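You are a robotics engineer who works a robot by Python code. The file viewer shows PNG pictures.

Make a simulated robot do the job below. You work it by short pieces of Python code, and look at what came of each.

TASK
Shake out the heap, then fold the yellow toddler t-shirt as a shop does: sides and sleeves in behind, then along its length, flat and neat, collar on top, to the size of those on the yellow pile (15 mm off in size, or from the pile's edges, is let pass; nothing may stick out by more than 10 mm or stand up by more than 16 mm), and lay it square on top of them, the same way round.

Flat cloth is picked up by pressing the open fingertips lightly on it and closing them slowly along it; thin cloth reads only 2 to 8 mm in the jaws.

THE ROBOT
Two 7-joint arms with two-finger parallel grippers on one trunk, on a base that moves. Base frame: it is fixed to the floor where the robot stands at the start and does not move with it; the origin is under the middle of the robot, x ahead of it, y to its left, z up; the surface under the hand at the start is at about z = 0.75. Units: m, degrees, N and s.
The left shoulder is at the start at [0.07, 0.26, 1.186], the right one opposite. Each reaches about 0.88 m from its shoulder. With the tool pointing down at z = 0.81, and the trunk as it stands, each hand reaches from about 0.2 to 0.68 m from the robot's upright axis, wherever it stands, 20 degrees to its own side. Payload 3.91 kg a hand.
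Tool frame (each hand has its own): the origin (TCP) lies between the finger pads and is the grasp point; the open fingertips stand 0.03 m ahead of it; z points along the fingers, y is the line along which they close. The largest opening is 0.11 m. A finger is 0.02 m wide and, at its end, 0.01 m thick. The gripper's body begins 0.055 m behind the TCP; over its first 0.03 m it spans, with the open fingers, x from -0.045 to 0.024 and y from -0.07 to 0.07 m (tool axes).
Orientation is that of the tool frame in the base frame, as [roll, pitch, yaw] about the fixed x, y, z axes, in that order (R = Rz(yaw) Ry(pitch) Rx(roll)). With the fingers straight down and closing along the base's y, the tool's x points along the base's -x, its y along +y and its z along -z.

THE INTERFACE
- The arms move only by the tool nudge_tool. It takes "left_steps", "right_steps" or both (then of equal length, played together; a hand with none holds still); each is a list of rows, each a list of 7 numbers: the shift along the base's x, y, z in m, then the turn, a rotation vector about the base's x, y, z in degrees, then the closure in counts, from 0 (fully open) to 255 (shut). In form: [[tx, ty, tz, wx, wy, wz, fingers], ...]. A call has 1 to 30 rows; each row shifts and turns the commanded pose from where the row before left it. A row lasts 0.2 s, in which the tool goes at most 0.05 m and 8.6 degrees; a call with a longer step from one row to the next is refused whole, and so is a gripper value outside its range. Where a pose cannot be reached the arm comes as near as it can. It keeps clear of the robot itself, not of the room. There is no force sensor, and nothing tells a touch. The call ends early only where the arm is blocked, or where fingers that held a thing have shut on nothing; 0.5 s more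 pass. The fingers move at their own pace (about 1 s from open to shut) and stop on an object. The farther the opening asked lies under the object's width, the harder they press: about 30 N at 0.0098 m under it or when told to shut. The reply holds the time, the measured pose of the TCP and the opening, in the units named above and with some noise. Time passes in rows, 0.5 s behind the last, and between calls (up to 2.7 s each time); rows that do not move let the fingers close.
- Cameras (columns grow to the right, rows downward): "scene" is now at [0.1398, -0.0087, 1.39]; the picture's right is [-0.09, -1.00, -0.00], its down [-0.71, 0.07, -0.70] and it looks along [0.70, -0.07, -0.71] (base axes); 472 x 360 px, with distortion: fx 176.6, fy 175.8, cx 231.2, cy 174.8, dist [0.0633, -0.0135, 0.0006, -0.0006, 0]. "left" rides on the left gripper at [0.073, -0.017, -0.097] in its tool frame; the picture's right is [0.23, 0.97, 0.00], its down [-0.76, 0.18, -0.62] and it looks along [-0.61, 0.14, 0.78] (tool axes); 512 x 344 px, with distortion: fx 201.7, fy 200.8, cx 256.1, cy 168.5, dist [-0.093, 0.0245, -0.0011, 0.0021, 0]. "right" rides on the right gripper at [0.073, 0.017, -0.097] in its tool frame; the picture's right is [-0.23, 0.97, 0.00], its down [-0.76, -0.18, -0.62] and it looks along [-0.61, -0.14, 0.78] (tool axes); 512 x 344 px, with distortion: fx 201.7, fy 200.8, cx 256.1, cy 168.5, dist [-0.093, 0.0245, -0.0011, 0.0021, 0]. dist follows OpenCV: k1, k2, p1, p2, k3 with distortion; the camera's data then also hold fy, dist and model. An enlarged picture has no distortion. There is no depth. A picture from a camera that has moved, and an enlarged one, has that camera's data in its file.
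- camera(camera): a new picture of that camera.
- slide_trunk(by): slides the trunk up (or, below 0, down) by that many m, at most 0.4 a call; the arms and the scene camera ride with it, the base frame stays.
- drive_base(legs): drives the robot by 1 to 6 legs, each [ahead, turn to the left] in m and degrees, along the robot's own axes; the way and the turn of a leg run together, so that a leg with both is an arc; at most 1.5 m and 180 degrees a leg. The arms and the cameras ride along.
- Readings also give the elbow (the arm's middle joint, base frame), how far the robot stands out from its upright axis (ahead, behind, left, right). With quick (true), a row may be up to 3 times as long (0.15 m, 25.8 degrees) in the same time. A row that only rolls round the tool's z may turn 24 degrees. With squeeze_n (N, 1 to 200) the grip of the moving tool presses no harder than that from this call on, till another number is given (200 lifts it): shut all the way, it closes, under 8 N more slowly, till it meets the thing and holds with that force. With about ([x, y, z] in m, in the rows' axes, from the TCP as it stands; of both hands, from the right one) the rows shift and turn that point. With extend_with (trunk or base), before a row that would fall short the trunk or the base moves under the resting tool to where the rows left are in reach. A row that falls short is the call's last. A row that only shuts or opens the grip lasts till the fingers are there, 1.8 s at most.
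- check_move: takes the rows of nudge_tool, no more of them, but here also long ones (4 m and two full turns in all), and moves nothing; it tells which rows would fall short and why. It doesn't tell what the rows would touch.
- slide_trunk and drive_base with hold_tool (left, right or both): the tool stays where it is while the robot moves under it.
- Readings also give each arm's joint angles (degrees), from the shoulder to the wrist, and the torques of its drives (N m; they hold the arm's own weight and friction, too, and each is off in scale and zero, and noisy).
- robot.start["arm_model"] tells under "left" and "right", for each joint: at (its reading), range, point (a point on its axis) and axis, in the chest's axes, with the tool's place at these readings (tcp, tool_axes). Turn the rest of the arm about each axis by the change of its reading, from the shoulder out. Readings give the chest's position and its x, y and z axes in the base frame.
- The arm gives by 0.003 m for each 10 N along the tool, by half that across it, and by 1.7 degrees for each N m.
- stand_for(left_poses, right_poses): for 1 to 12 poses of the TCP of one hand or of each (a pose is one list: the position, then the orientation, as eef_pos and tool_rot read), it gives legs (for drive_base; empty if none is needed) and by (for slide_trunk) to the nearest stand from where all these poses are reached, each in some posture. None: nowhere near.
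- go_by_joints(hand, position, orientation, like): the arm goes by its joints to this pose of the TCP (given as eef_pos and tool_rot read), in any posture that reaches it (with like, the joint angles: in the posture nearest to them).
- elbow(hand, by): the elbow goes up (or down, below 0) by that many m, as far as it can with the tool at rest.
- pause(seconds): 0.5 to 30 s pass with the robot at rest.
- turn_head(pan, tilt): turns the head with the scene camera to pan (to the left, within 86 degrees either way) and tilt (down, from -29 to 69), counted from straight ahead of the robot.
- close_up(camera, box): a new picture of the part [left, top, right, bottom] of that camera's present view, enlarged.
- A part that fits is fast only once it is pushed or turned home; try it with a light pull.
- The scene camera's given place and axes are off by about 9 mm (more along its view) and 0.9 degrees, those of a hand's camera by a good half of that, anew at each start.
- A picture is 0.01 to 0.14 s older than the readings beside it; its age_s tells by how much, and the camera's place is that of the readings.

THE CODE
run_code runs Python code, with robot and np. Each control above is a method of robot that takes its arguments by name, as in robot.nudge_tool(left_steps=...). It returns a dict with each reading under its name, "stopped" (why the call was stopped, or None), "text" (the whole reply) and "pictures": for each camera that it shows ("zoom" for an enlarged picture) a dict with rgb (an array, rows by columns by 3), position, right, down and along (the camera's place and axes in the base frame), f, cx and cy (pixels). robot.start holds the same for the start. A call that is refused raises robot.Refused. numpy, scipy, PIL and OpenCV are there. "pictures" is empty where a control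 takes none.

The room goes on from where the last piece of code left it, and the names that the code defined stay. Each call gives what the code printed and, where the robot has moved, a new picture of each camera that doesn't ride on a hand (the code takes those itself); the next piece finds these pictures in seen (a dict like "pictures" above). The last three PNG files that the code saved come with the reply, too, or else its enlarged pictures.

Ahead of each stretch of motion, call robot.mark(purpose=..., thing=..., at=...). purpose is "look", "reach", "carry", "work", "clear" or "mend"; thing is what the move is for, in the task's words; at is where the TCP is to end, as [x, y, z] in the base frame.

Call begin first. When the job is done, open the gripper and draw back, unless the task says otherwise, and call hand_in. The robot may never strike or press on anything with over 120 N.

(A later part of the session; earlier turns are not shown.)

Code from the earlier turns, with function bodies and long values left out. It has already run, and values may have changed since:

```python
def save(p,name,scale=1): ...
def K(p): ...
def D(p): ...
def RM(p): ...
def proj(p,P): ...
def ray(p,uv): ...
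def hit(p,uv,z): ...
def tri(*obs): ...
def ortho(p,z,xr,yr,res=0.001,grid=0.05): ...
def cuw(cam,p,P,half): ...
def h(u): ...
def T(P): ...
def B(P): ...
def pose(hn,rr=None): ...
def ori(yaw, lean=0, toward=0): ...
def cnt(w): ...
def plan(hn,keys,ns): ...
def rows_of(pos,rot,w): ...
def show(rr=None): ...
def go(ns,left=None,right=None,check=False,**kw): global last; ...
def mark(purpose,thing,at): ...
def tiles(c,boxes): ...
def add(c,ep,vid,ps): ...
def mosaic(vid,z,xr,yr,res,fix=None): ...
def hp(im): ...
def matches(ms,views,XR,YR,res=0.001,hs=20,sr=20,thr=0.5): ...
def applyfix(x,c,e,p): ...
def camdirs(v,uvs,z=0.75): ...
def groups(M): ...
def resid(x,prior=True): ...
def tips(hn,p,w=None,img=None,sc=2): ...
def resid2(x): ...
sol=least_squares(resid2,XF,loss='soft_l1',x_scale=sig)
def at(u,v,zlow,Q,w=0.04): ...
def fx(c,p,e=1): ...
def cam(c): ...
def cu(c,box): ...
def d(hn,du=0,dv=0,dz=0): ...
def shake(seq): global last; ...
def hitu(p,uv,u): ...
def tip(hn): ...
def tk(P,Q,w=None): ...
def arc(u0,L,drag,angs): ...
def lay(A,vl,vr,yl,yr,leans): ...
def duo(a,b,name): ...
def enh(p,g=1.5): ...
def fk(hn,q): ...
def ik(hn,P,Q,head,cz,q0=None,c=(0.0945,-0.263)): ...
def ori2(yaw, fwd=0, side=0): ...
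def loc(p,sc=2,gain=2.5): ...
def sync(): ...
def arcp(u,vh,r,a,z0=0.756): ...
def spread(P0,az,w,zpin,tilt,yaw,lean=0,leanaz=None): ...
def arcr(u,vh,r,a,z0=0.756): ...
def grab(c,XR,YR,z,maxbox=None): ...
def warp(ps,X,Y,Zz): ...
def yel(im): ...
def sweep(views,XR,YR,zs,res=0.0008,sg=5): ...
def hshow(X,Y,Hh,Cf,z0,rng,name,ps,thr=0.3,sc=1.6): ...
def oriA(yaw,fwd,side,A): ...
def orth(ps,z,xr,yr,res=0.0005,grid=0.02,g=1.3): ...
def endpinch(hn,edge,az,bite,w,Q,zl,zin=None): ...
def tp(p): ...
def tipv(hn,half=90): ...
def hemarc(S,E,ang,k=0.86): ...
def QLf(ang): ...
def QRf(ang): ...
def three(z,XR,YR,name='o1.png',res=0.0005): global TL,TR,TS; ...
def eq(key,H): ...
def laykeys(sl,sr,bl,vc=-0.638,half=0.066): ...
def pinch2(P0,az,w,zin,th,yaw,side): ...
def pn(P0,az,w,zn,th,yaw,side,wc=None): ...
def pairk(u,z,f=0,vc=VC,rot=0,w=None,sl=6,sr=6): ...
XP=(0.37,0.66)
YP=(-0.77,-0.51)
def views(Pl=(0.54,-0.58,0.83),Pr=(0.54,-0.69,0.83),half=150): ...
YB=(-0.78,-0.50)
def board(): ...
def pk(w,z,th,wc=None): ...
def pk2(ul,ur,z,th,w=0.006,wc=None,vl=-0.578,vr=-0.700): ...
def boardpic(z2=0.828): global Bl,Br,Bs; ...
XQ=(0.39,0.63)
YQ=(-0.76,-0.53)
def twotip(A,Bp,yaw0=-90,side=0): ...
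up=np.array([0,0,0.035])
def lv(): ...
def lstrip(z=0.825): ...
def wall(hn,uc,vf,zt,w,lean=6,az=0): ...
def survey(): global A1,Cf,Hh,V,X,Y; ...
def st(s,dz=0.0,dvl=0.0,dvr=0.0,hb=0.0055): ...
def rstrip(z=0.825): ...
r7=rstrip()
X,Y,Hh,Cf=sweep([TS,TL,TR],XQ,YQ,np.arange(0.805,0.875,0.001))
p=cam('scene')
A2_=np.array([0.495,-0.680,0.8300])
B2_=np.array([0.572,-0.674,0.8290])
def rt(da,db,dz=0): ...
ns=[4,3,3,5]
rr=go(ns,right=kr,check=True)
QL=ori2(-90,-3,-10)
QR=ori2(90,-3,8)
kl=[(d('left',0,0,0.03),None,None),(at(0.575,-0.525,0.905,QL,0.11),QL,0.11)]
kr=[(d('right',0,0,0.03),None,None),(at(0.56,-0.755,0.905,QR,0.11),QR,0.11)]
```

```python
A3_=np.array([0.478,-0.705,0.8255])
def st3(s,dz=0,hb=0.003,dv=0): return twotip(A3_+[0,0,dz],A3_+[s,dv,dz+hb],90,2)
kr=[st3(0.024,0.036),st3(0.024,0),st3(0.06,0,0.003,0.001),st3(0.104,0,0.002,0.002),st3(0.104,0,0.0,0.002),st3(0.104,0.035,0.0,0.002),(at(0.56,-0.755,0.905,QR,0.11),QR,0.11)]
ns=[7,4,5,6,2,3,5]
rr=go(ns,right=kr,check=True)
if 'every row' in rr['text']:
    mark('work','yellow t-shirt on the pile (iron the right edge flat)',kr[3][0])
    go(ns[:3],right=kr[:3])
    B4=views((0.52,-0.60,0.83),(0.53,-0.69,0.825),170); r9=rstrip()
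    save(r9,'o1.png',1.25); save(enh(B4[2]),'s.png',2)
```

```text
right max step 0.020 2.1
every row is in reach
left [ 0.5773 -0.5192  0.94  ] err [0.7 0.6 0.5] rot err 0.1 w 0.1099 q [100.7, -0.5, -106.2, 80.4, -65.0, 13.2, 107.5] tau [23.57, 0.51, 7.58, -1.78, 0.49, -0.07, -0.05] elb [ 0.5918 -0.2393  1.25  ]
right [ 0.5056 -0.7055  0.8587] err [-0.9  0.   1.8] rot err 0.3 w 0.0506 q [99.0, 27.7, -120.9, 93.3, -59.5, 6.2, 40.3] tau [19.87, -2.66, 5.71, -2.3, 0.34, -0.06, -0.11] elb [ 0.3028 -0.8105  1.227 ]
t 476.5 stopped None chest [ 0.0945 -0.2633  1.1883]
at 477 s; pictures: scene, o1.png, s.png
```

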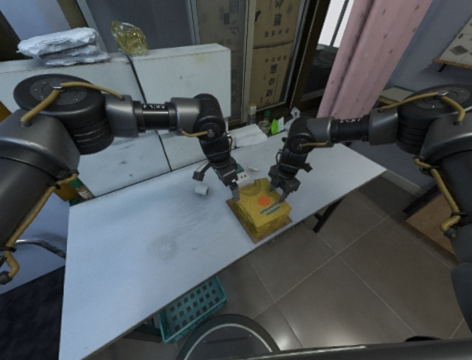

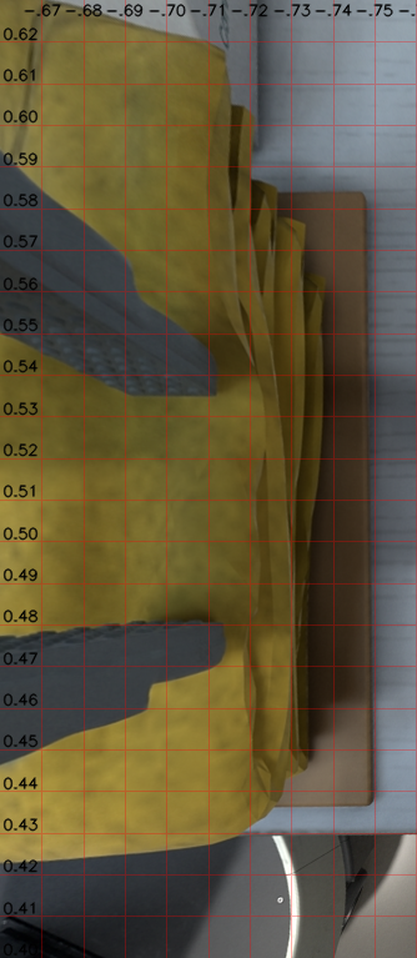

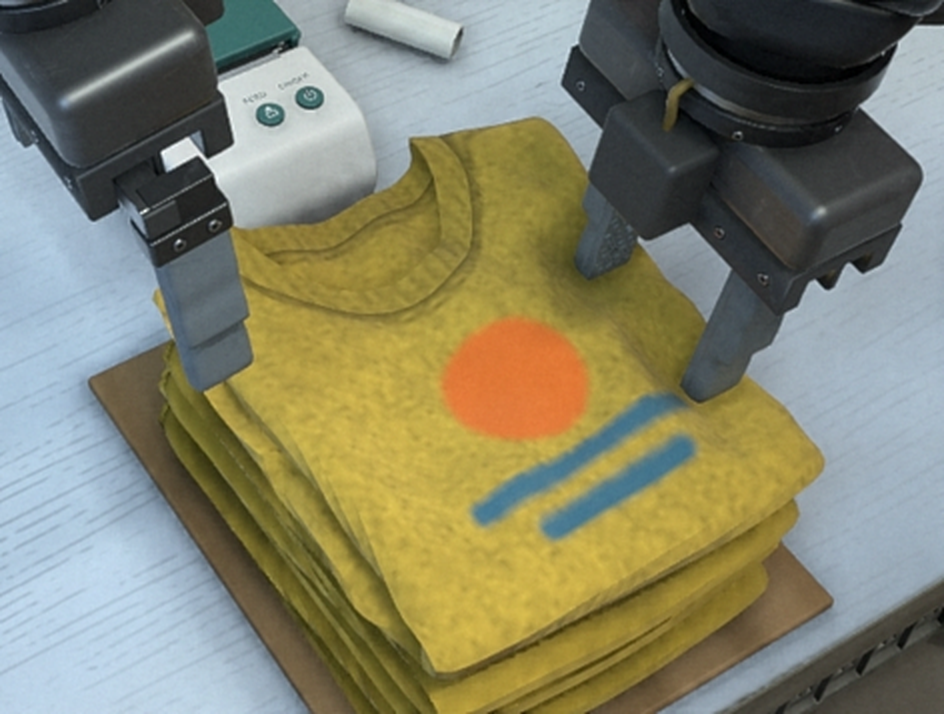

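```python
go(ns[3:5],right=kr[3:5])
mark('clear','yellow t-shirt on the pile',kr[-1][0])
go(ns[5:],right=kr[5:])
survey()
```

```text
left [ 0.5772 -0.5192  0.94  ] err [0.6 0.6 0.5] rot err 0.1 w 0.1099 q [100.7, -0.5, -106.2, 80.4, -65.0, 13.2, 107.5] tau [23.38, 0.48, 7.97, -1.86, 0.38, -0.05, 0.16] elb [ 0.5918 -0.2393  1.25  ]
right [ 0.5294 -0.7047  0.8577] err [-0.6  0.3  2.2] rot err 0.3 w 0.0945 q [98.2, 22.5, -121.5, 84.1, -61.6, 11.9, 36.8] tau [20.43, -1.88, 5.63, -1.73, 0.18, -0.09, -0.06] elb [ 0.3271 -0.7864  1.224 ]
t 478.8 stopped None chest [ 0.0943 -0.2634  1.1883]
left [ 0.5774 -0.5193  0.9399] err [0.8 0.5 0.4] rot err 0.1 w 0.1099 q [100.7, -0.5, -106.2, 80.4, -65.0, 13.2, 107.5] tau [23.06, 0.16, 6.81, -2.03, 0.4, -0.05, 0.0] elb [ 0.5918 -0.2393  1.25  ]
right [ 0.5614 -0.7595  0.9407] err [-0.2 -0.3  1.4] rot err 0.1 w 0.1097 q [104.3, 19.5, -124.6, 63.5, -68.8, 33.7, 20.0] tau [22.37, -2.3, 5.0, -3.83, -0.01, 0.15, -0.07] elb [ 0.3343 -0.7702  1.262 ]
t 481.1 stopped None chest [ 0.0946 -0.2635  1.1883]
at 481 s; pictures: scene, o1.png, h.png, hm.png
```

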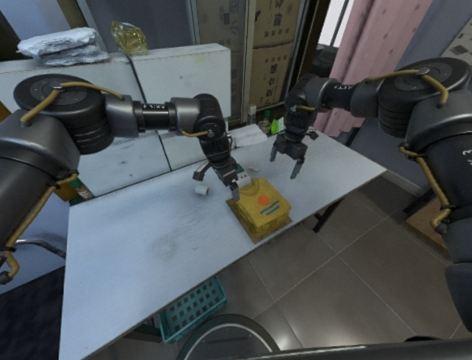

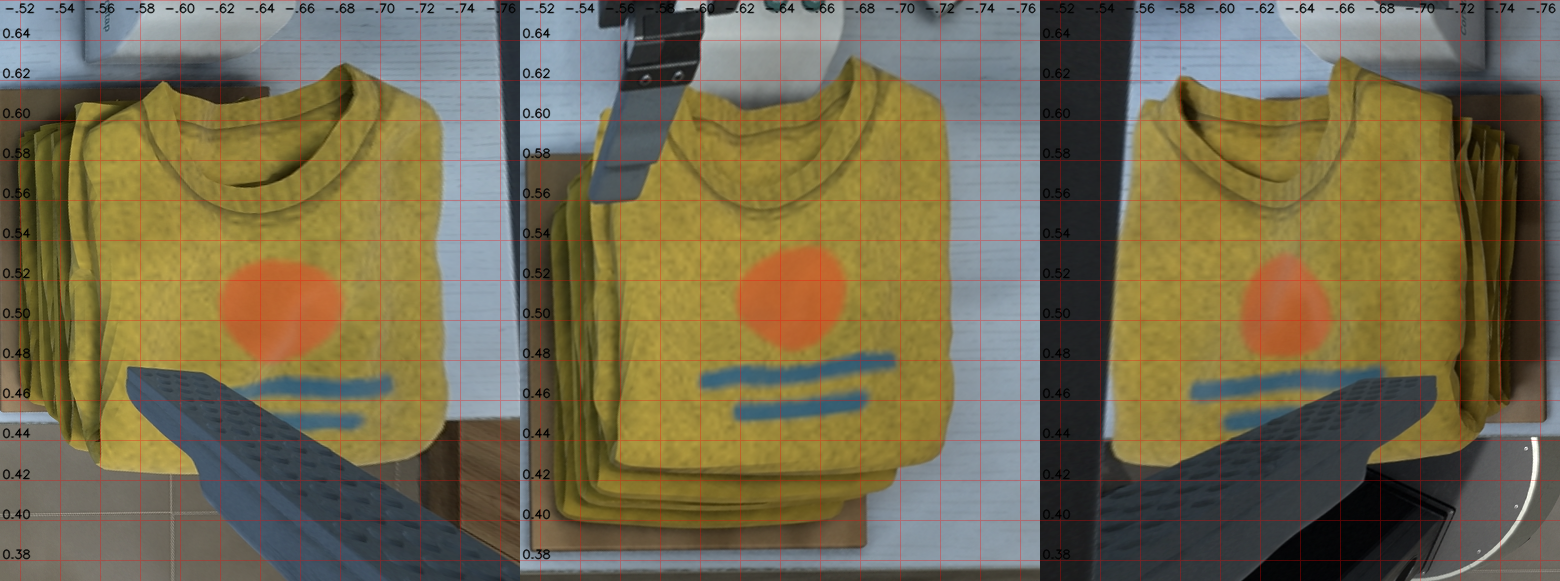

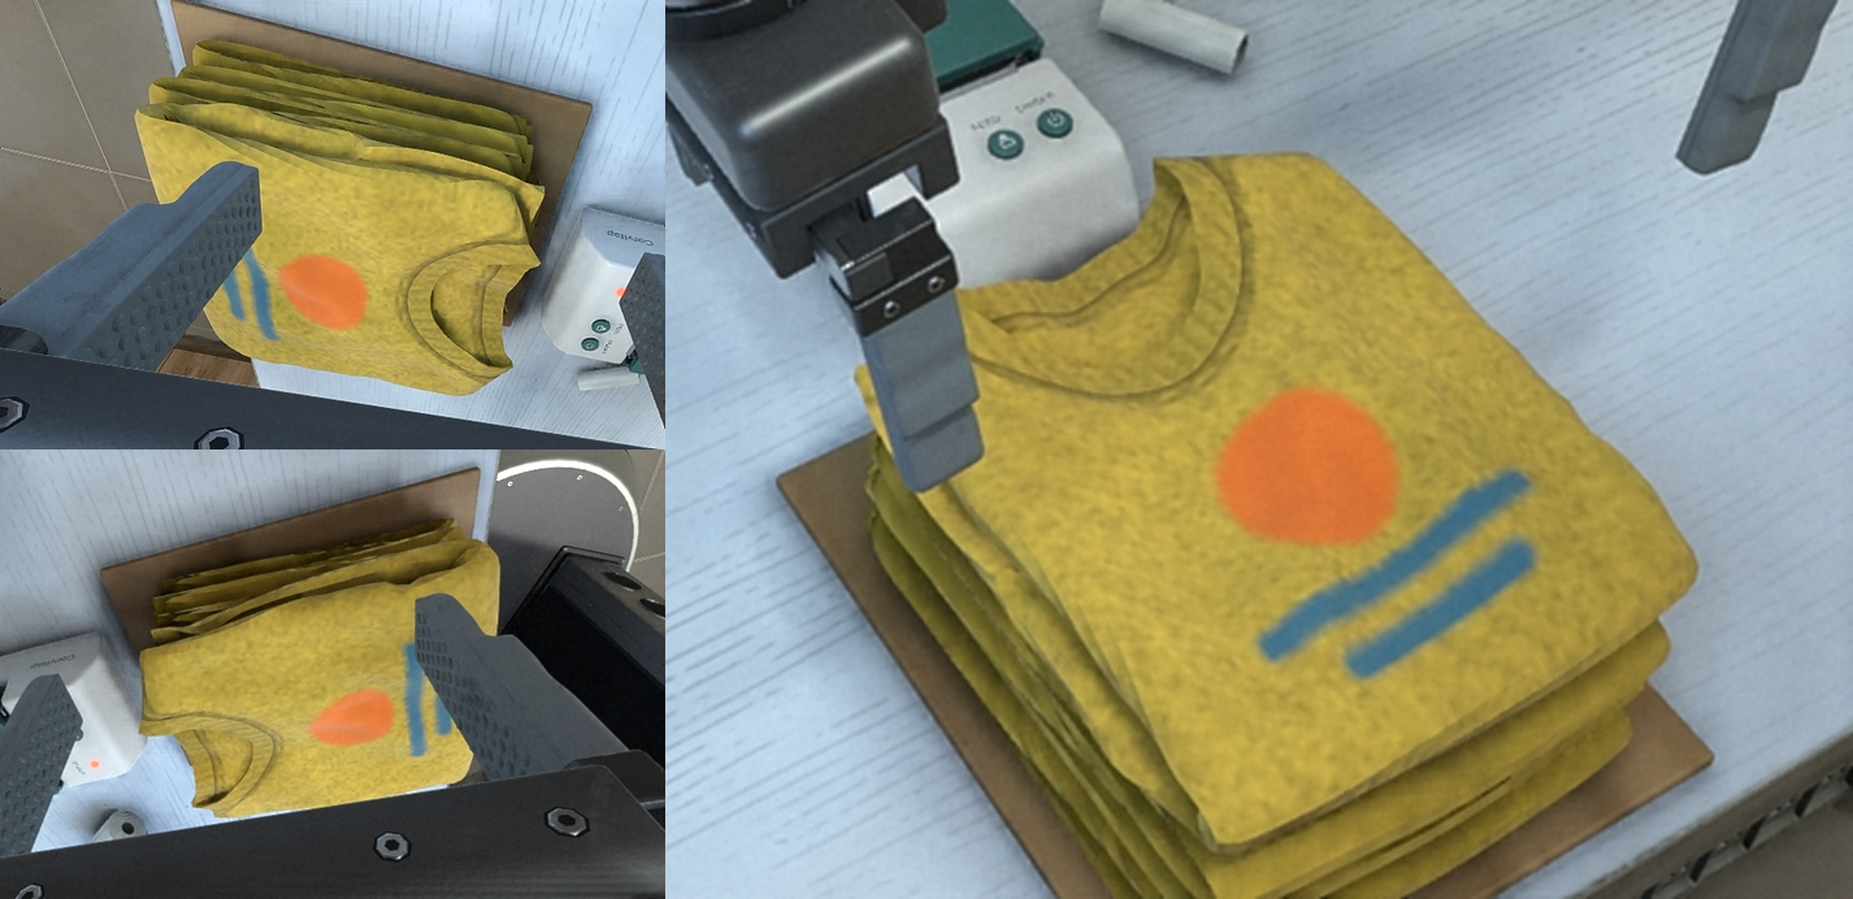

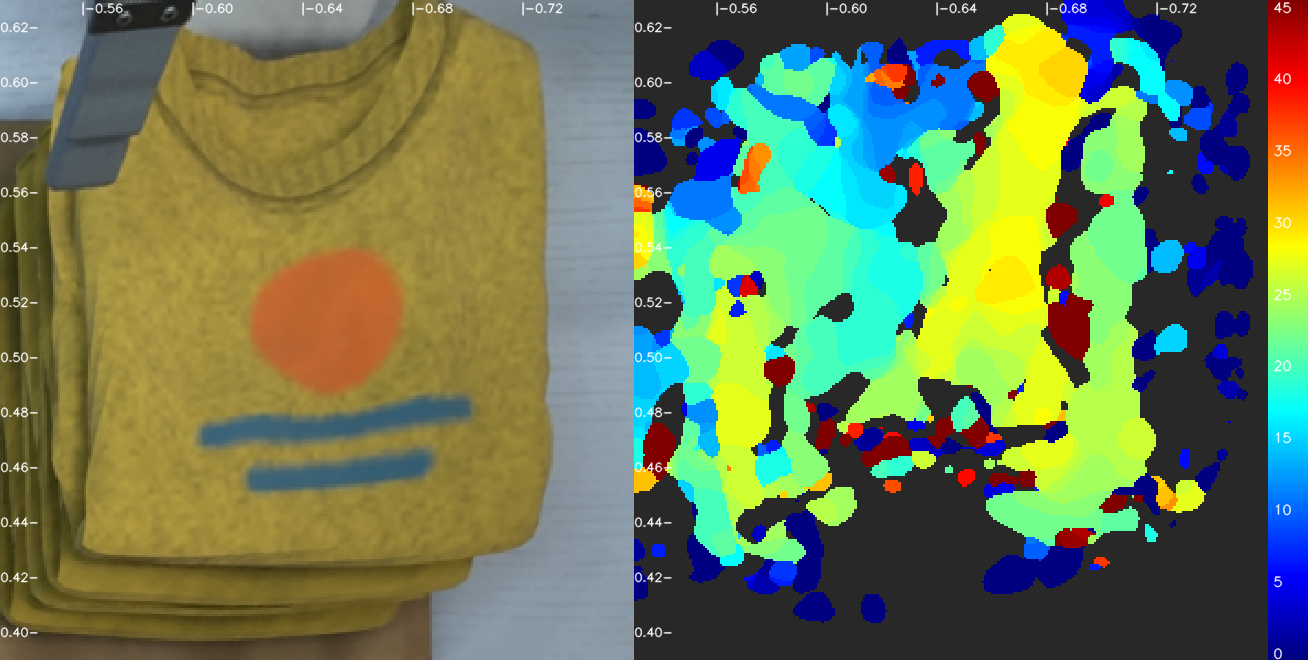

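```python
pl=cam('left'); pr=cam('right'); p=cam('scene')
XB=(0.38,0.66)
Bs=grab('scene',XB,YB,0.754); Bl=grab('left',XB,YB,0.754); Br=grab('right',XB,YB,0.754)
save(np.hstack([orth(v,0.754,XB,YB,res=0.0005) for v in (Bl,Bs,Br)]),'o0.png')
XF=(0.57,0.64);YF=(-0.75,-0.53)
V=[grab(c,XF,YF,0.835) for c in('left','scene','right')]
save(np.vstack([orth(v,0.835,XF,YF,res=0.0002,grid=0.01) for v in V]),'o1.png')
XN=(0.395,0.465)
V=[grab(c,XN,YF,0.825) for c in('left','scene','right')]
save(np.vstack([orth(v,0.825,XN,YF,res=0.0002,grid=0.01) for v in V]),'o2.png')
print(pl['position'],p['position'],pr['position'])
```

```text
Traceback (most recent call last):
  File "code85", line 4, in grab
    p=cam(c); H,W=p['rgb'].shape[:2]
  File "code16", line 5, in cam
    def cam(c): return fx(c,_cam(c))
                       ~~^^^^^^^^^^^
  File "code16", line 3, in fx
    def fx(c,p,e=1): return applyfix(XF,c,e,p)
                            ~~~~~~~~^^^^^^^^^^
  File "code13", line 35, in applyfix
    Rn=Rot.from_rotvec(x[i:i+3]).as_matrix()@R; pos=p['position']+x[i+3:i+6]@R
       ~~~~~~~~~~~~~~~^^^^^^^^^^
ValueError: Expected `rot_vec` to have shape (3,) or (N, 3), got (2,)
at 481 s; pictures: o0.png
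```

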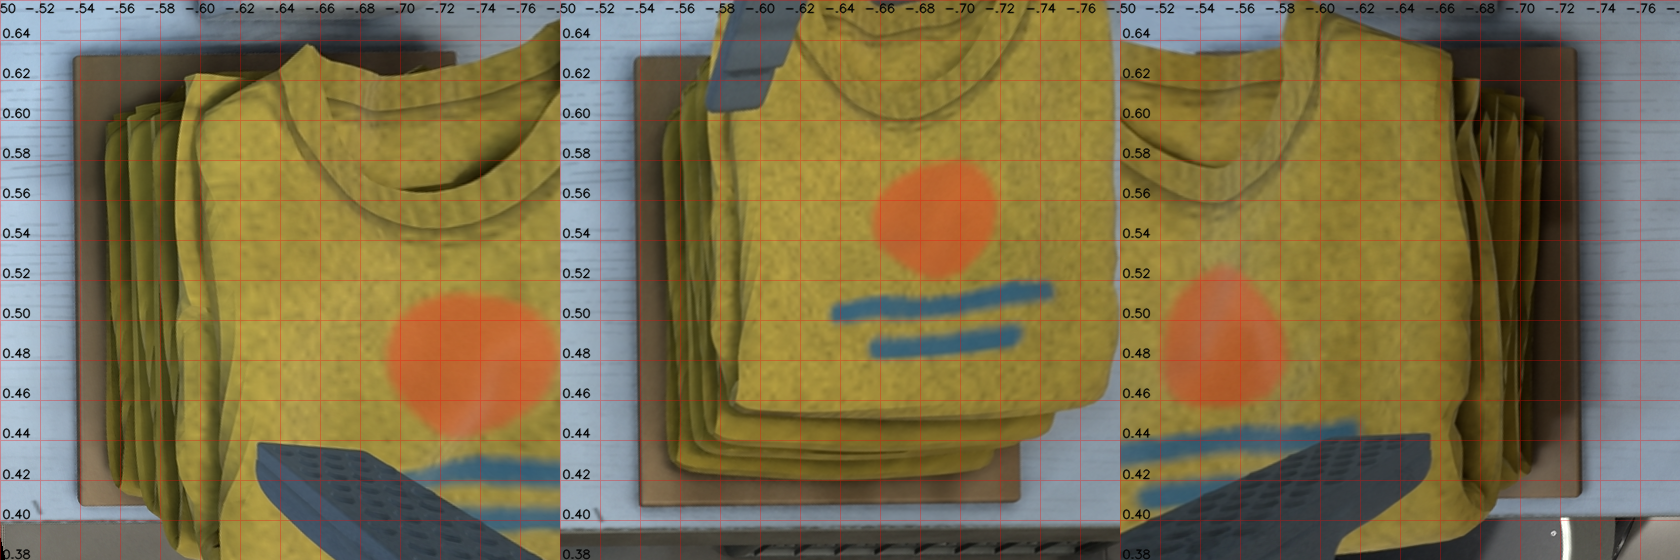

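```python
XF=sol.x.copy(); print(len(XF))
chk=cam('left'); print(chk['position']-pl['position'],chk['along']-pl['along'])
UF=(0.57,0.64);VF=(-0.75,-0.53); UN=(0.395,0.465)
V=[grab(c,UF,VF,0.835) for c in('left','scene','right')]
save(np.vstack([orth(v,0.835,UF,VF,res=0.0002,grid=0.01) for v in V]),'o1.png')
V=[grab(c,UN,VF,0.825) for c in('left','scene','right')]
save(np.vstack([orth(v,0.825,UN,VF,res=0.0002,grid=0.01) for v in V]),'o2.png')
print(pl['position'],p['position'],pr['position'])
```

```text
22
[0. 0. 0.] [0. 0. 0.]
[ 0.5728 -0.4342  1.0221] [ 0.2144 -0.3294  1.4046] [ 0.5495 -0.8498  1.0337]
at 481 s; pictures: o1.png, o2.png
```

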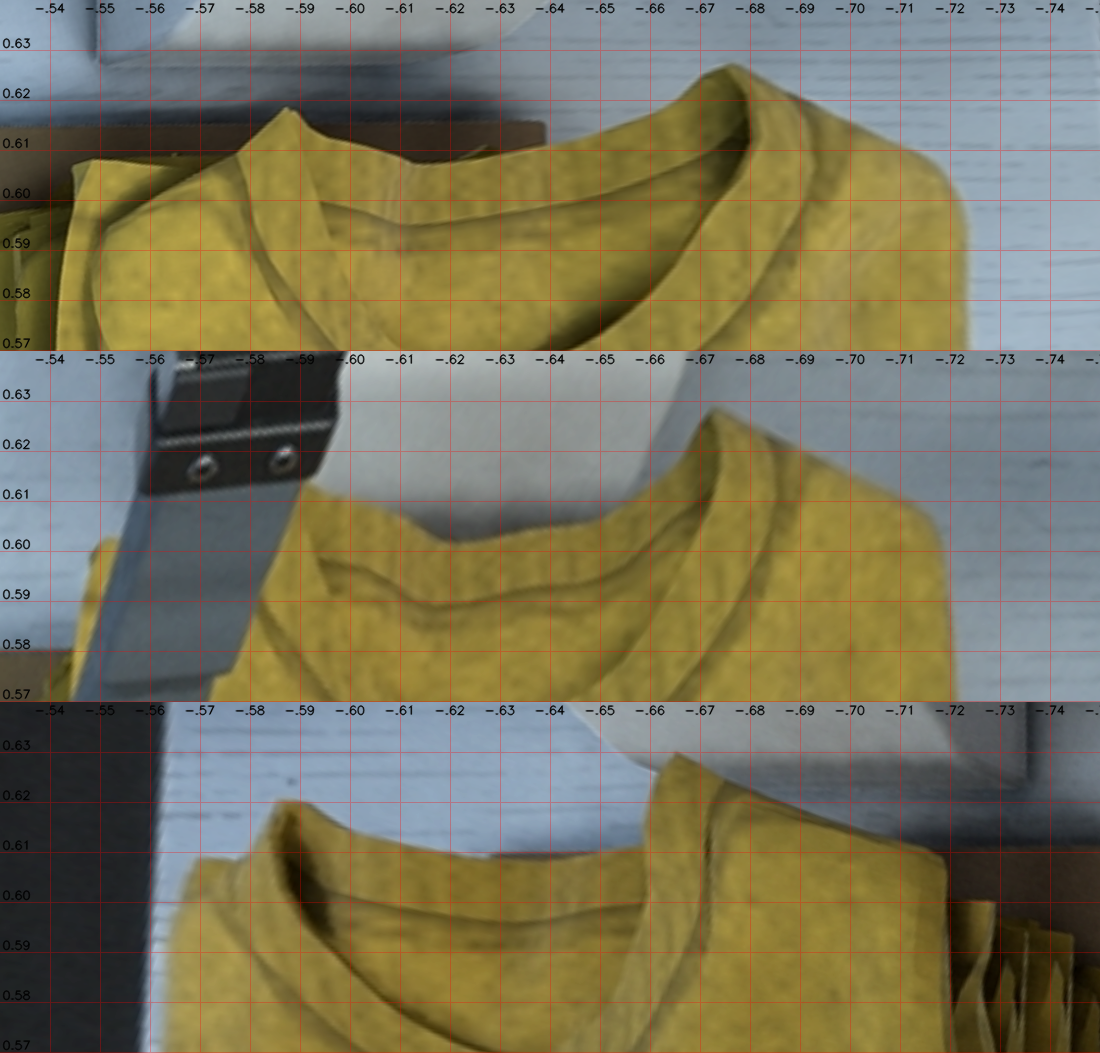

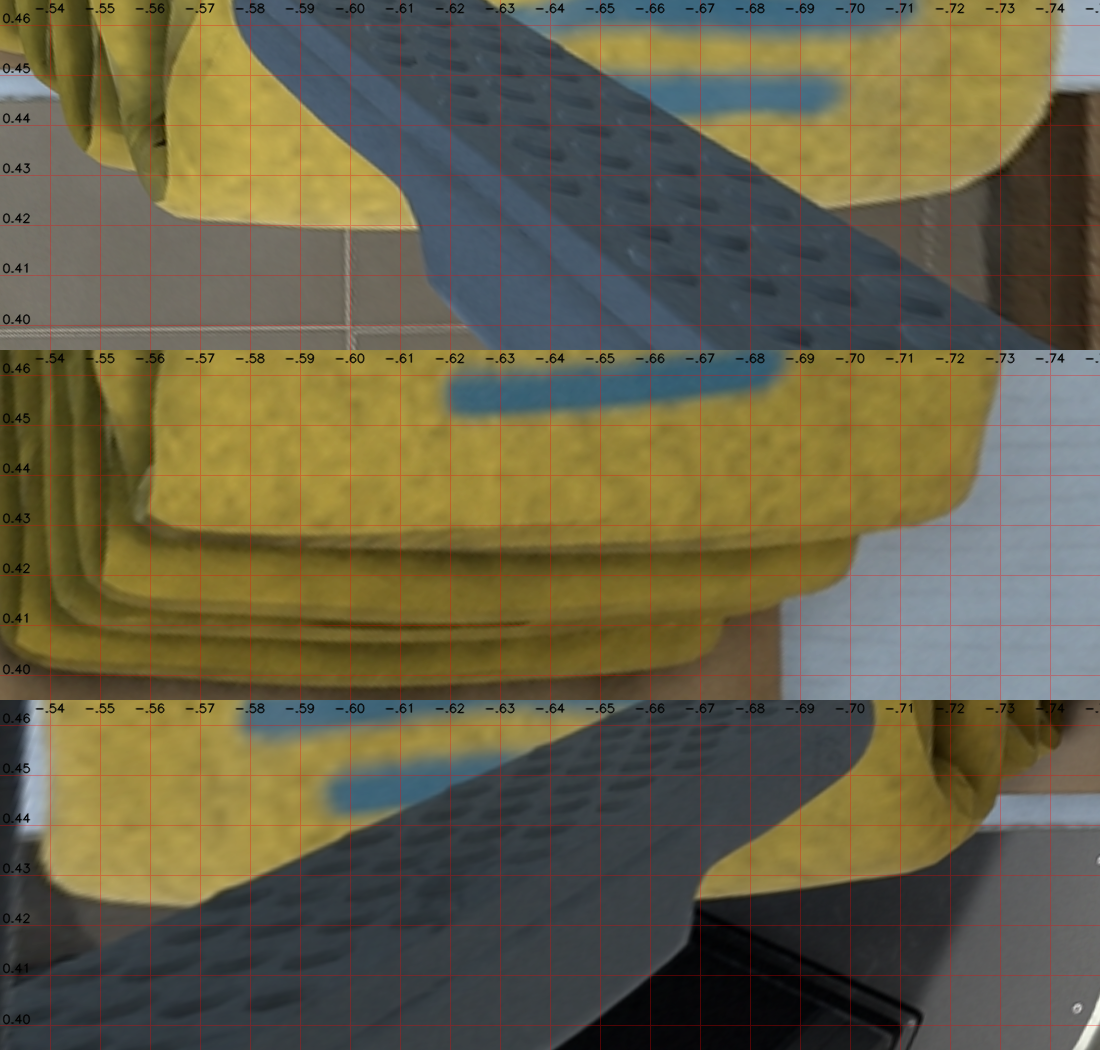

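```python
A_=np.array([0.511,-0.5475,0.8183]); B_=np.array([0.570,-0.571,0.8235])
kl=[twotip(A_+up+[0,0.005,0],B_+up),twotip(A_+[0,0.003,0.012],B_+[0,0,0.012]),twotip(A_,B_),twotip(A_-[0,0,0.0003],B_+[0.012,0.001,-0.0005])]
rr=go([6,2,3,5],left=kl,check=True)
if 'every row' in rr['text']:
    mark('mend','yellow t-shirt on the pile (draw the left shoulder over the hem)',kl[-1][0])
    go([6,2,3],left=kl[:3])
    XL=(0.41,0.64); o0=lstrip()
    go([5],left=kl[3:])
    o1=lstrip(); A2=lv()
    save(np.hstack([o0,o1]),'o1.png',1.3); save(enh(A2[1]),'s.png',2)
```

```text
left max step 0.016 5.6
every row is in reach
left [ 0.5392 -0.5579  0.8525] err [1.  0.5 1.7] rot err 0.1 w 0.0541 q [95.0, -17.6, -117.8, 66.8, -64.4, 11.0, 89.4] tau [20.04, 0.76, 4.95, -1.08, 0.14, -0.03, 0.05] elb [ 0.5286 -0.3288  1.205 ]
right [ 0.561  -0.7592  0.9406] err [-0.6 -0.1  1.3] rot err 0.2 w 0.1097 q [104.3, 19.5, -124.5, 63.7, -68.8, 33.6, 20.0] tau [22.42, -2.37, 4.74, -3.77, -0.11, 0.21, -0.11] elb [ 0.3343 -0.7702  1.262 ]
t 483.6 stopped None chest [ 0.0943 -0.2634  1.1884]
left [ 0.5443 -0.5584  0.852 ] err [-0.3 -0.3  1.6] rot err 0.2 w 0.0655 q [94.9, -18.1, -119.0, 64.7, -63.9, 13.2, 92.2] tau [20.7, -0.06, 4.06, -2.27, -0.12, -0.04, 0.15] elb [ 0.5264 -0.3305  1.205 ]
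right [ 0.5609 -0.7591  0.9405] err [-0.7  0.1  1.2] rot err 0.2 w 0.1097 q [104.2, 19.5, -124.5, 63.6, -68.7, 33.5, 20.1] tau [22.97, -2.12, 5.0, -3.71, -0.16, 0.25, -0.07] elb [ 0.3343 -0.7702  1.262 ]
t 484.8 stopped None chest [ 0.0941 -0.2632  1.1893]
at 485 s; pictures: scene, o1.png, s.png
```

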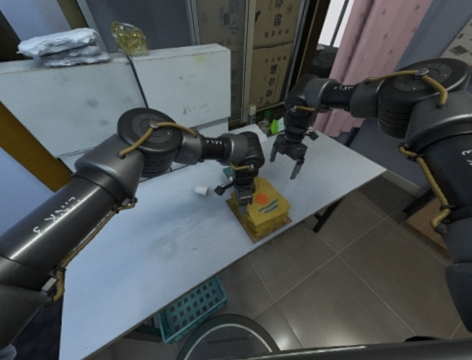

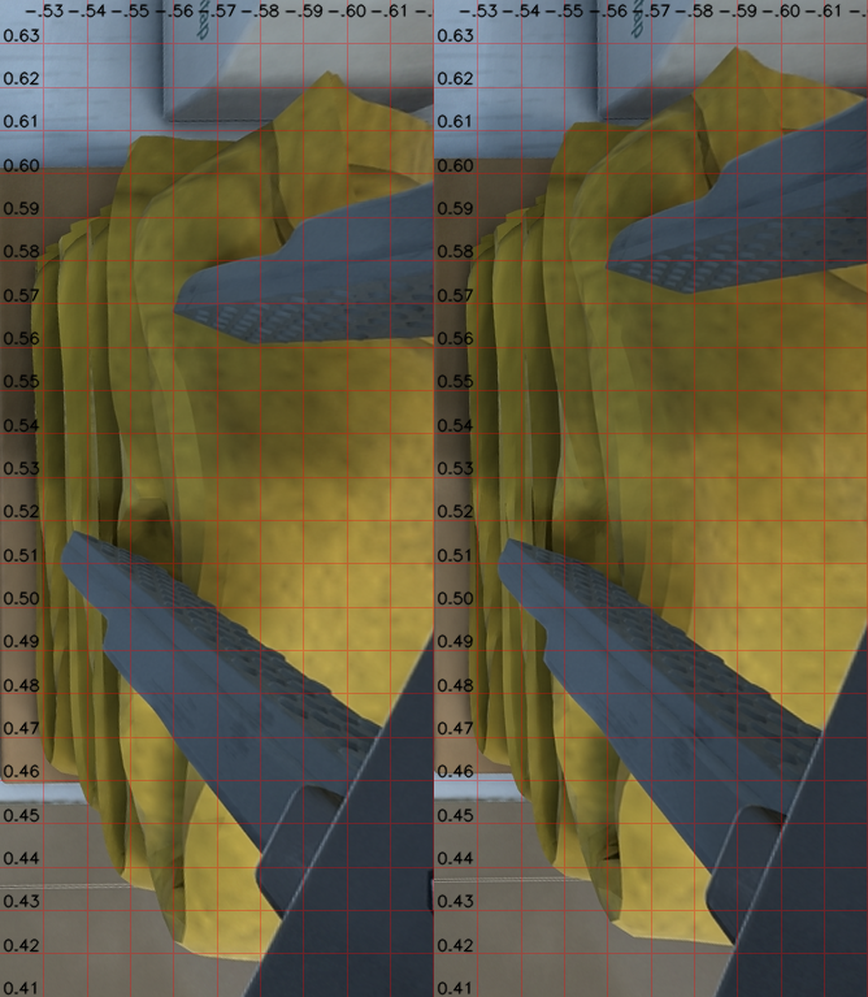

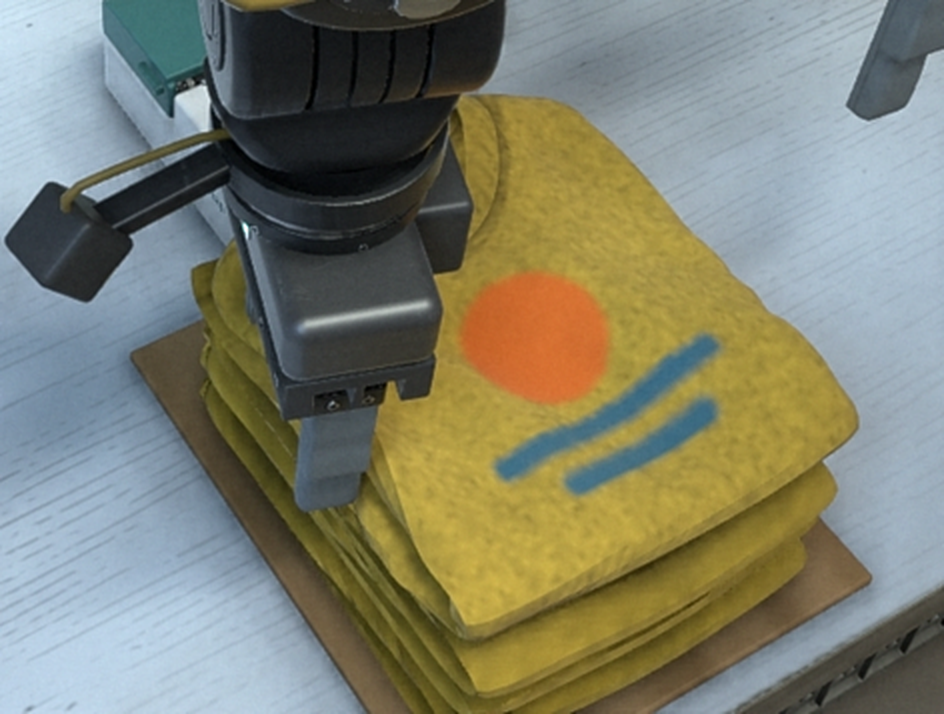

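```python
go([3],left=[twotip(A_-[0,0,0.0006],B_+[0.017,0.002,-0.0003])])
o2=lstrip()
QL=ori2(-90,0,-9); QR=ori2(90,0,9)
kl=[(d('left',0,0,0.03),None,None),(at(0.53,-0.55,0.895,QL,0.10),QL,0.10)]
kr=[(None,None,None),(at(0.53,-0.735,0.895,QR,0.10),QR,0.10)]
mark('reach','fold of the yellow t-shirt on the pile',(0.44,-0.575,0.855))
go([3,5],left=kl,right=kr)
o3=lstrip()
survey(); save(np.hstack([o0,o1,o2,o3]),'h.png',1.3)
```

```text
left [ 0.5461 -0.5578  0.8516] err [-0.9 -0.2  1.2] rot err 0.6 w 0.0704 q [94.8, -17.8, -118.7, 64.7, -64.1, 12.6, 93.4] tau [21.06, 0.95, 5.09, -2.3, 0.0, -0.45, 0.06] elb [ 0.5275 -0.3297  1.204 ]
right [ 0.5609 -0.7591  0.9407] err [-0.7  0.1  1.4] rot err 0.2 w 0.1097 q [104.2, 19.5, -124.5, 63.6, -68.7, 33.5, 20.1] tau [22.82, -2.56, 4.44, -4.1, -0.08, 0.22, -0.1] elb [ 0.3343 -0.7702  1.262 ]
t 485.8 stopped None chest [ 0.0942 -0.2634  1.1893]
left [ 0.5311 -0.5448  0.9272] err [1.1 0.5 1. ] rot err 0.3 w 0.1005 q [99.0, -6.6, -104.5, 81.6, -67.3, 7.8, 114.2] tau [22.05, 0.19, 6.72, -0.92, 0.48, 0.03, 0.02] elb [ 0.5721 -0.274   1.24  ]
right [ 0.531  -0.7397  0.9274] err [ 1.  -0.   1.2] rot err 0.4 w 0.1017 q [104.4, 27.3, -120.2, 80.1, -64.7, 24.4, 29.5] tau [21.19, -2.28, 6.0, -2.4, 0.01, 0.25, -0.08] elb [ 0.2992 -0.807   1.261 ]
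t 488.1 stopped None chest [ 0.095  -0.2635  1.1887]
at 488 s; pictures: scene, o1.png, hm.png, h.png
```

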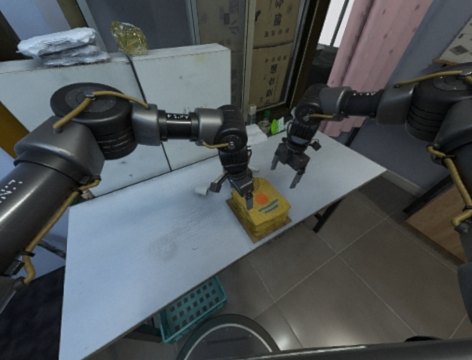

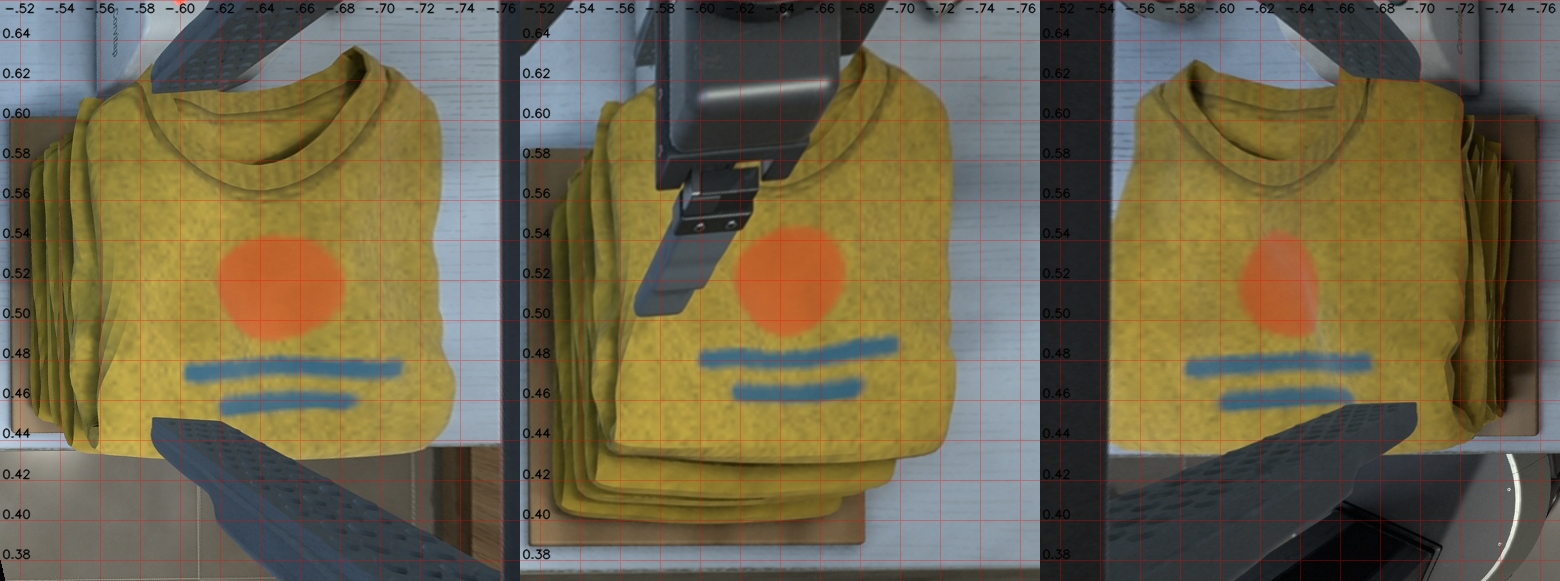

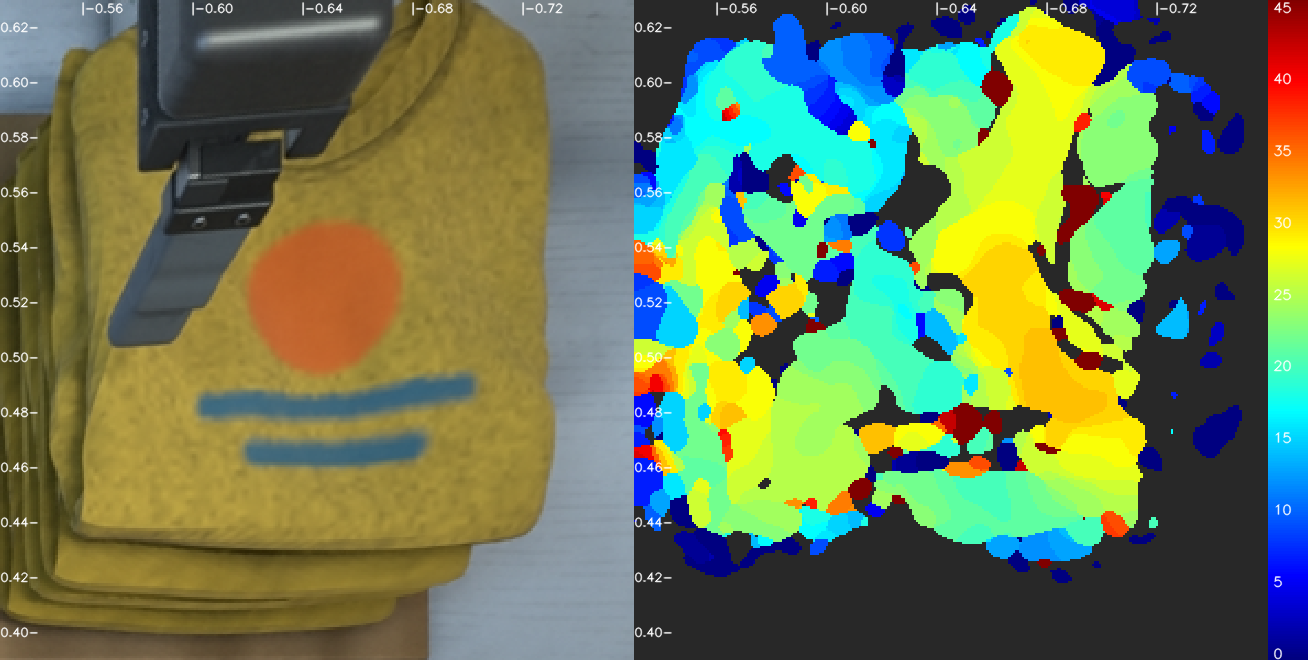

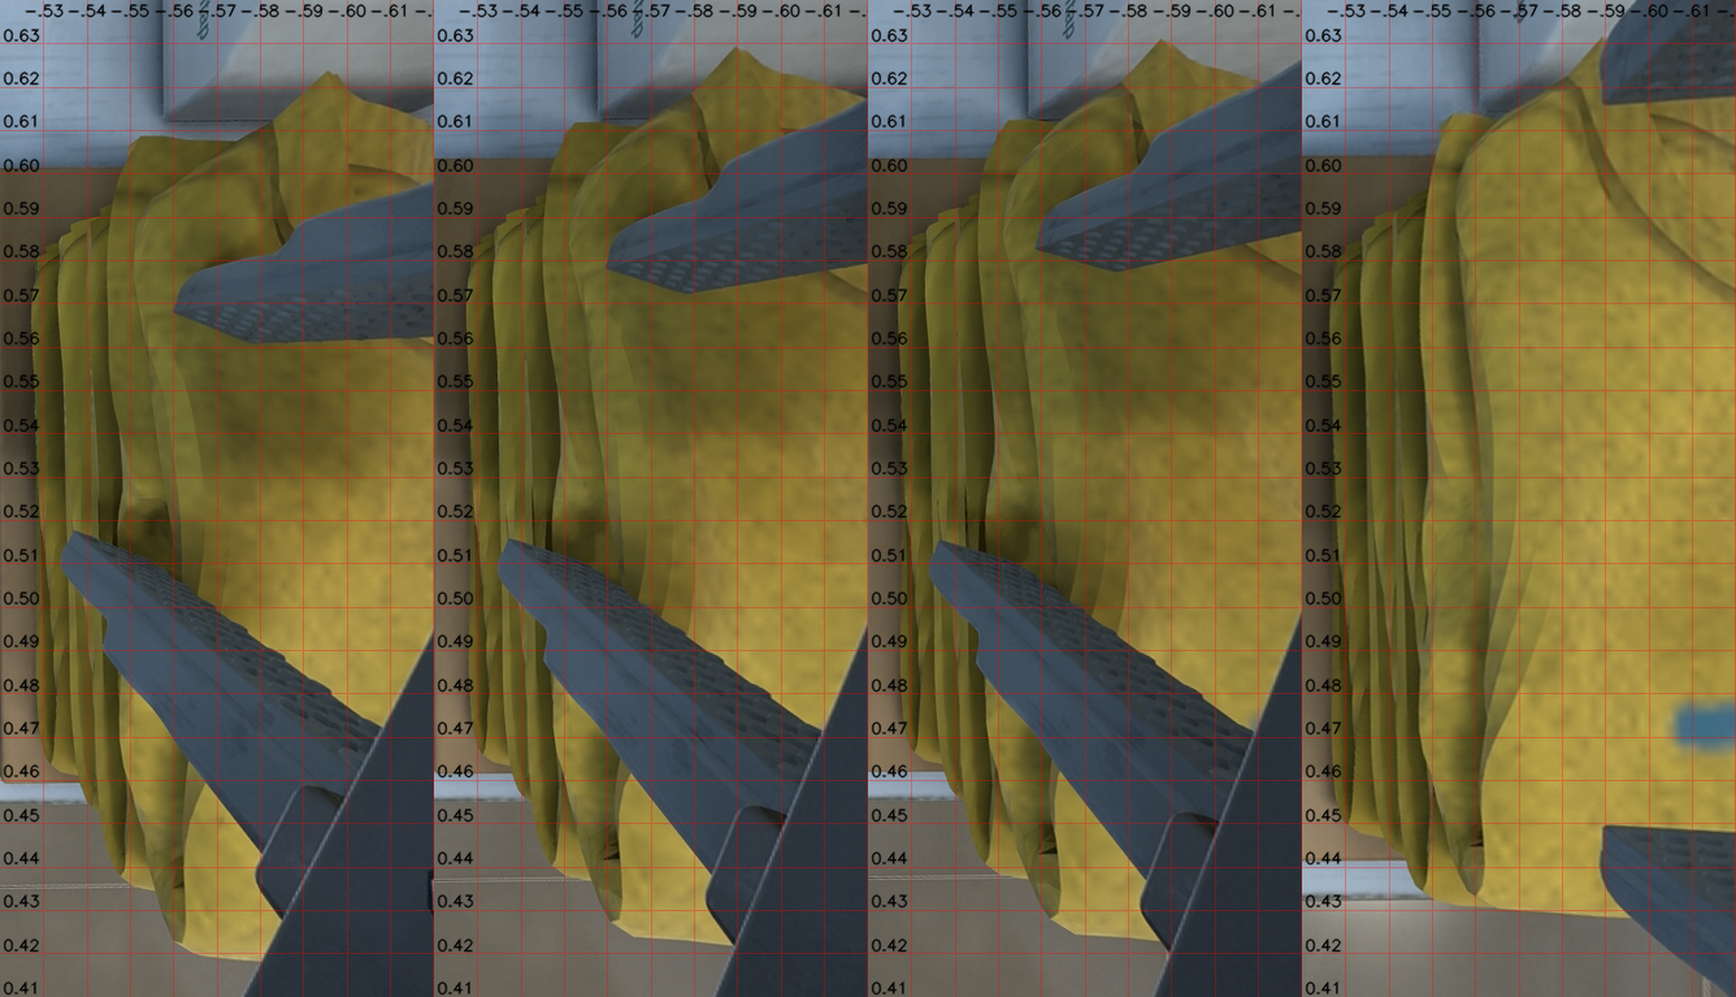

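```python
PL0=(0.458,-0.578); PR0=(0.457,-0.700)
K_=[pk(0.05,0.852,5),pk(0.042,0.8250,7.5),pk(0.025,0.8250,11),pk(0.010,0.8250,14,0.0)]
kl=[k[0] for k in K_]; kr=[k[1] for k in K_]
Kx=pk2(0.436,0.435,0.828,7)
rr=go([6,3,4,6,6],left=kl+[Kx[0]],right=kr+[Kx[1]],check=True)
if 'every row' in rr['text']:
    mark('mend','fold of the yellow t-shirt (line it up with the pile)',kl[-1][0])
    go([6,3],left=kl[:2],right=kr[:2])
    z0l=tipv('left',120); z0r=tipv('right',120)
    go([4,6],left=kl[2:],right=kr[2:],squeeze_n=10)
    zl=tipv('left',120); zr=tipv('right',120)
    save(np.vstack([np.hstack([enh(z0l)['rgb'],enh(zl)['rgb']]),np.hstack([enh(z0r)['rgb'],enh(zr)['rgb']])]),'h.png',1.5)
```

```text
left max step 0.024 1.4
right max step 0.025 1.4
every row is in reach
left [ 0.434  -0.5749  0.854 ] err [0.7 0.3 1.1] rot err 0.3 w 0.0414 q [93.0, -22.4, -109.9, 79.7, -69.3, -3.2, 127.7] tau [18.58, 0.27, 6.38, -0.98, 0.18, -0.23, 0.05] elb [ 0.5035 -0.3507  1.195 ]
right [ 0.4319 -0.7031  0.8545] err [-0.3 -0.3  1.6] rot err 0.2 w 0.0416 q [98.2, 41.2, -119.4, 111.7, -55.9, -3.5, 43.8] tau [16.52, -2.53, 6.16, 0.21, 0.31, 0.02, -0.12] elb [ 0.2304 -0.8625  1.216 ]
t 490.4 stopped None chest [ 0.0944 -0.2634  1.1875]
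left [ 0.4462 -0.575   0.8555] err [0.3 0.1 1.7] rot err 0.1 w 0.008 q [91.6, -23.8, -107.4, 78.3, -76.4, -9.6, 127.8] tau [17.05, -0.13, 6.54, -0.2, 0.1, 0.05, 0.12] elb [ 0.4957 -0.3568  1.183 ]
right [ 0.4446 -0.7031  0.856 ] err [-0.3 -0.1  2.2] rot err 0.2 w 0.0067 q [97.7, 43.4, -118.1, 113.9, -52.7, -9.2, 43.1] tau [16.01, -3.15, 6.37, -0.84, 0.58, 0.02, -0.17] elb [ 0.2184 -0.8689  1.208 ]
t 493.0 stopped None chest [ 0.0941 -0.2632  1.1825]
at 493 s; pictures: scene, h.png
```

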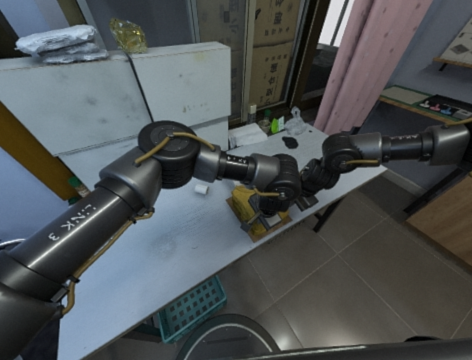

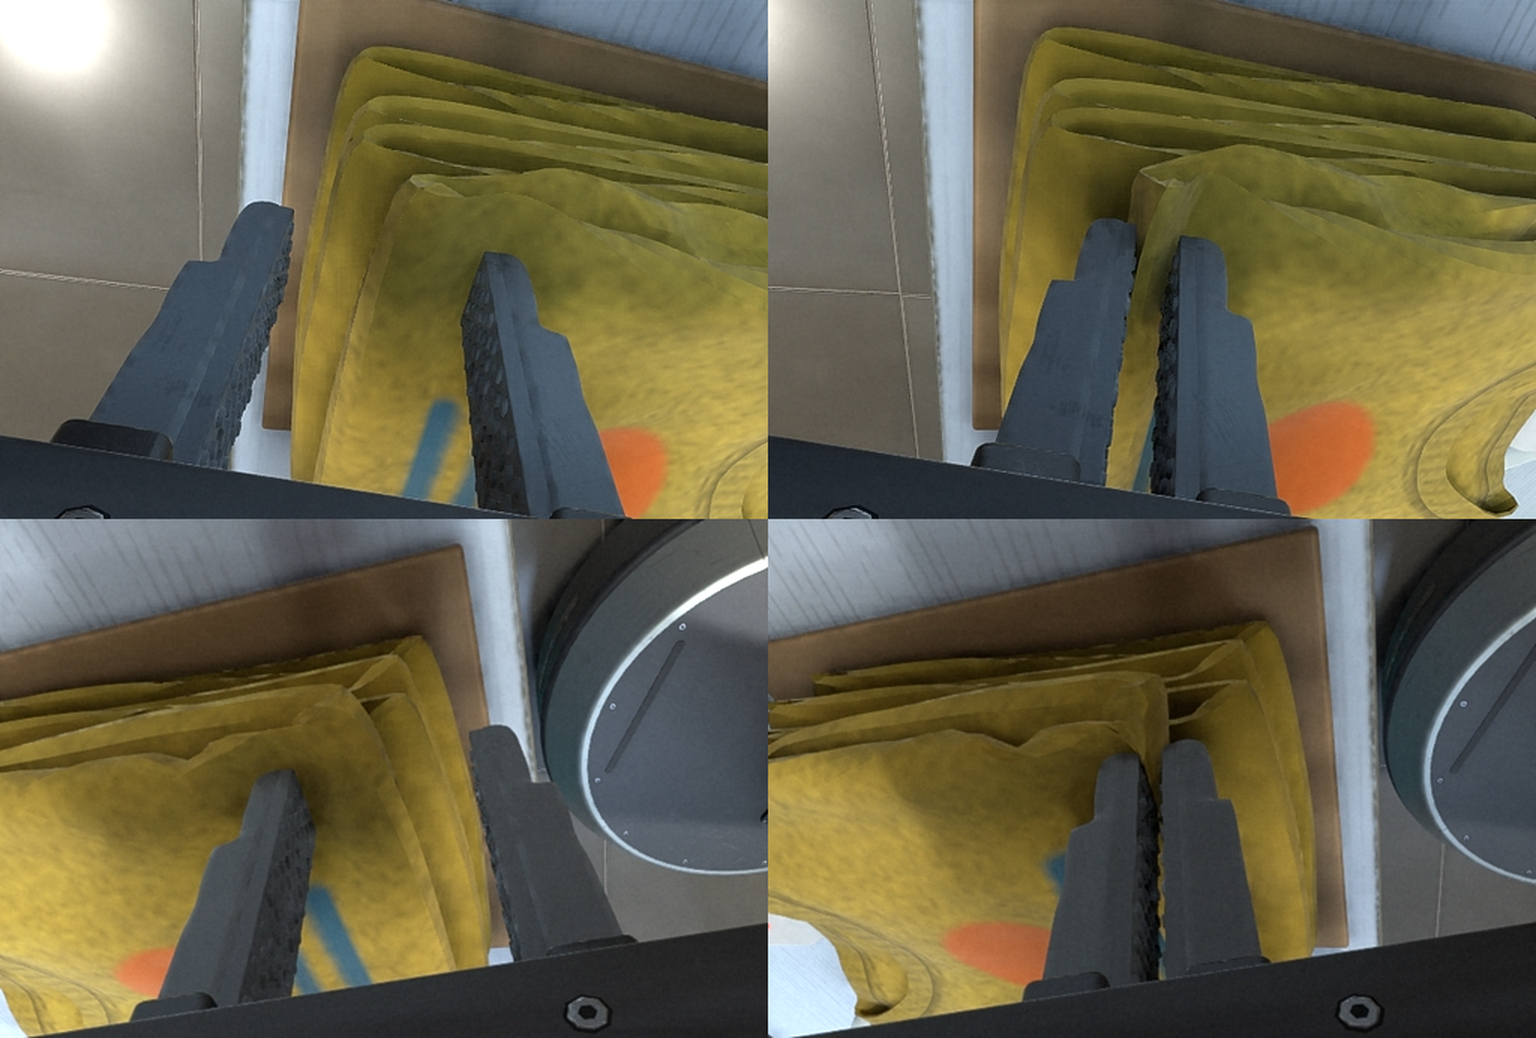

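```python
K_=[pk2(0.447,0.4455,0.8245,10,0.0075)]
go([5],left=[K_[0][0]],right=[K_[0][1]])
XB=(0.38,0.68)
boardpic(0.835)
```

```text
left [ 0.4399 -0.5741  0.8567] err [1.8 0.8 2.4] rot err 0.4 w 0.0078 q [92.6, -22.6, -107.7, 79.7, -73.3, -6.4, 127.8] tau [16.32, -0.45, 6.64, -0.91, 0.34, 0.39, 0.1] elb [ 0.5023 -0.3526  1.188 ]
right [ 0.4368 -0.703   0.8556] err [ 0.2 -0.   1.3] rot err 0.3 w 0.0037 q [98.3, 42.4, -118.4, 113.2, -55.2, -5.9, 43.9] tau [17.18, -3.2, 6.01, -0.45, 0.17, 0.17, -0.07] elb [ 0.2239 -0.8656  1.211 ]
t 494.7 stopped None chest [ 0.0948 -0.2632  1.1826]
at 495 s; pictures: scene, o1.png, o2.png
```

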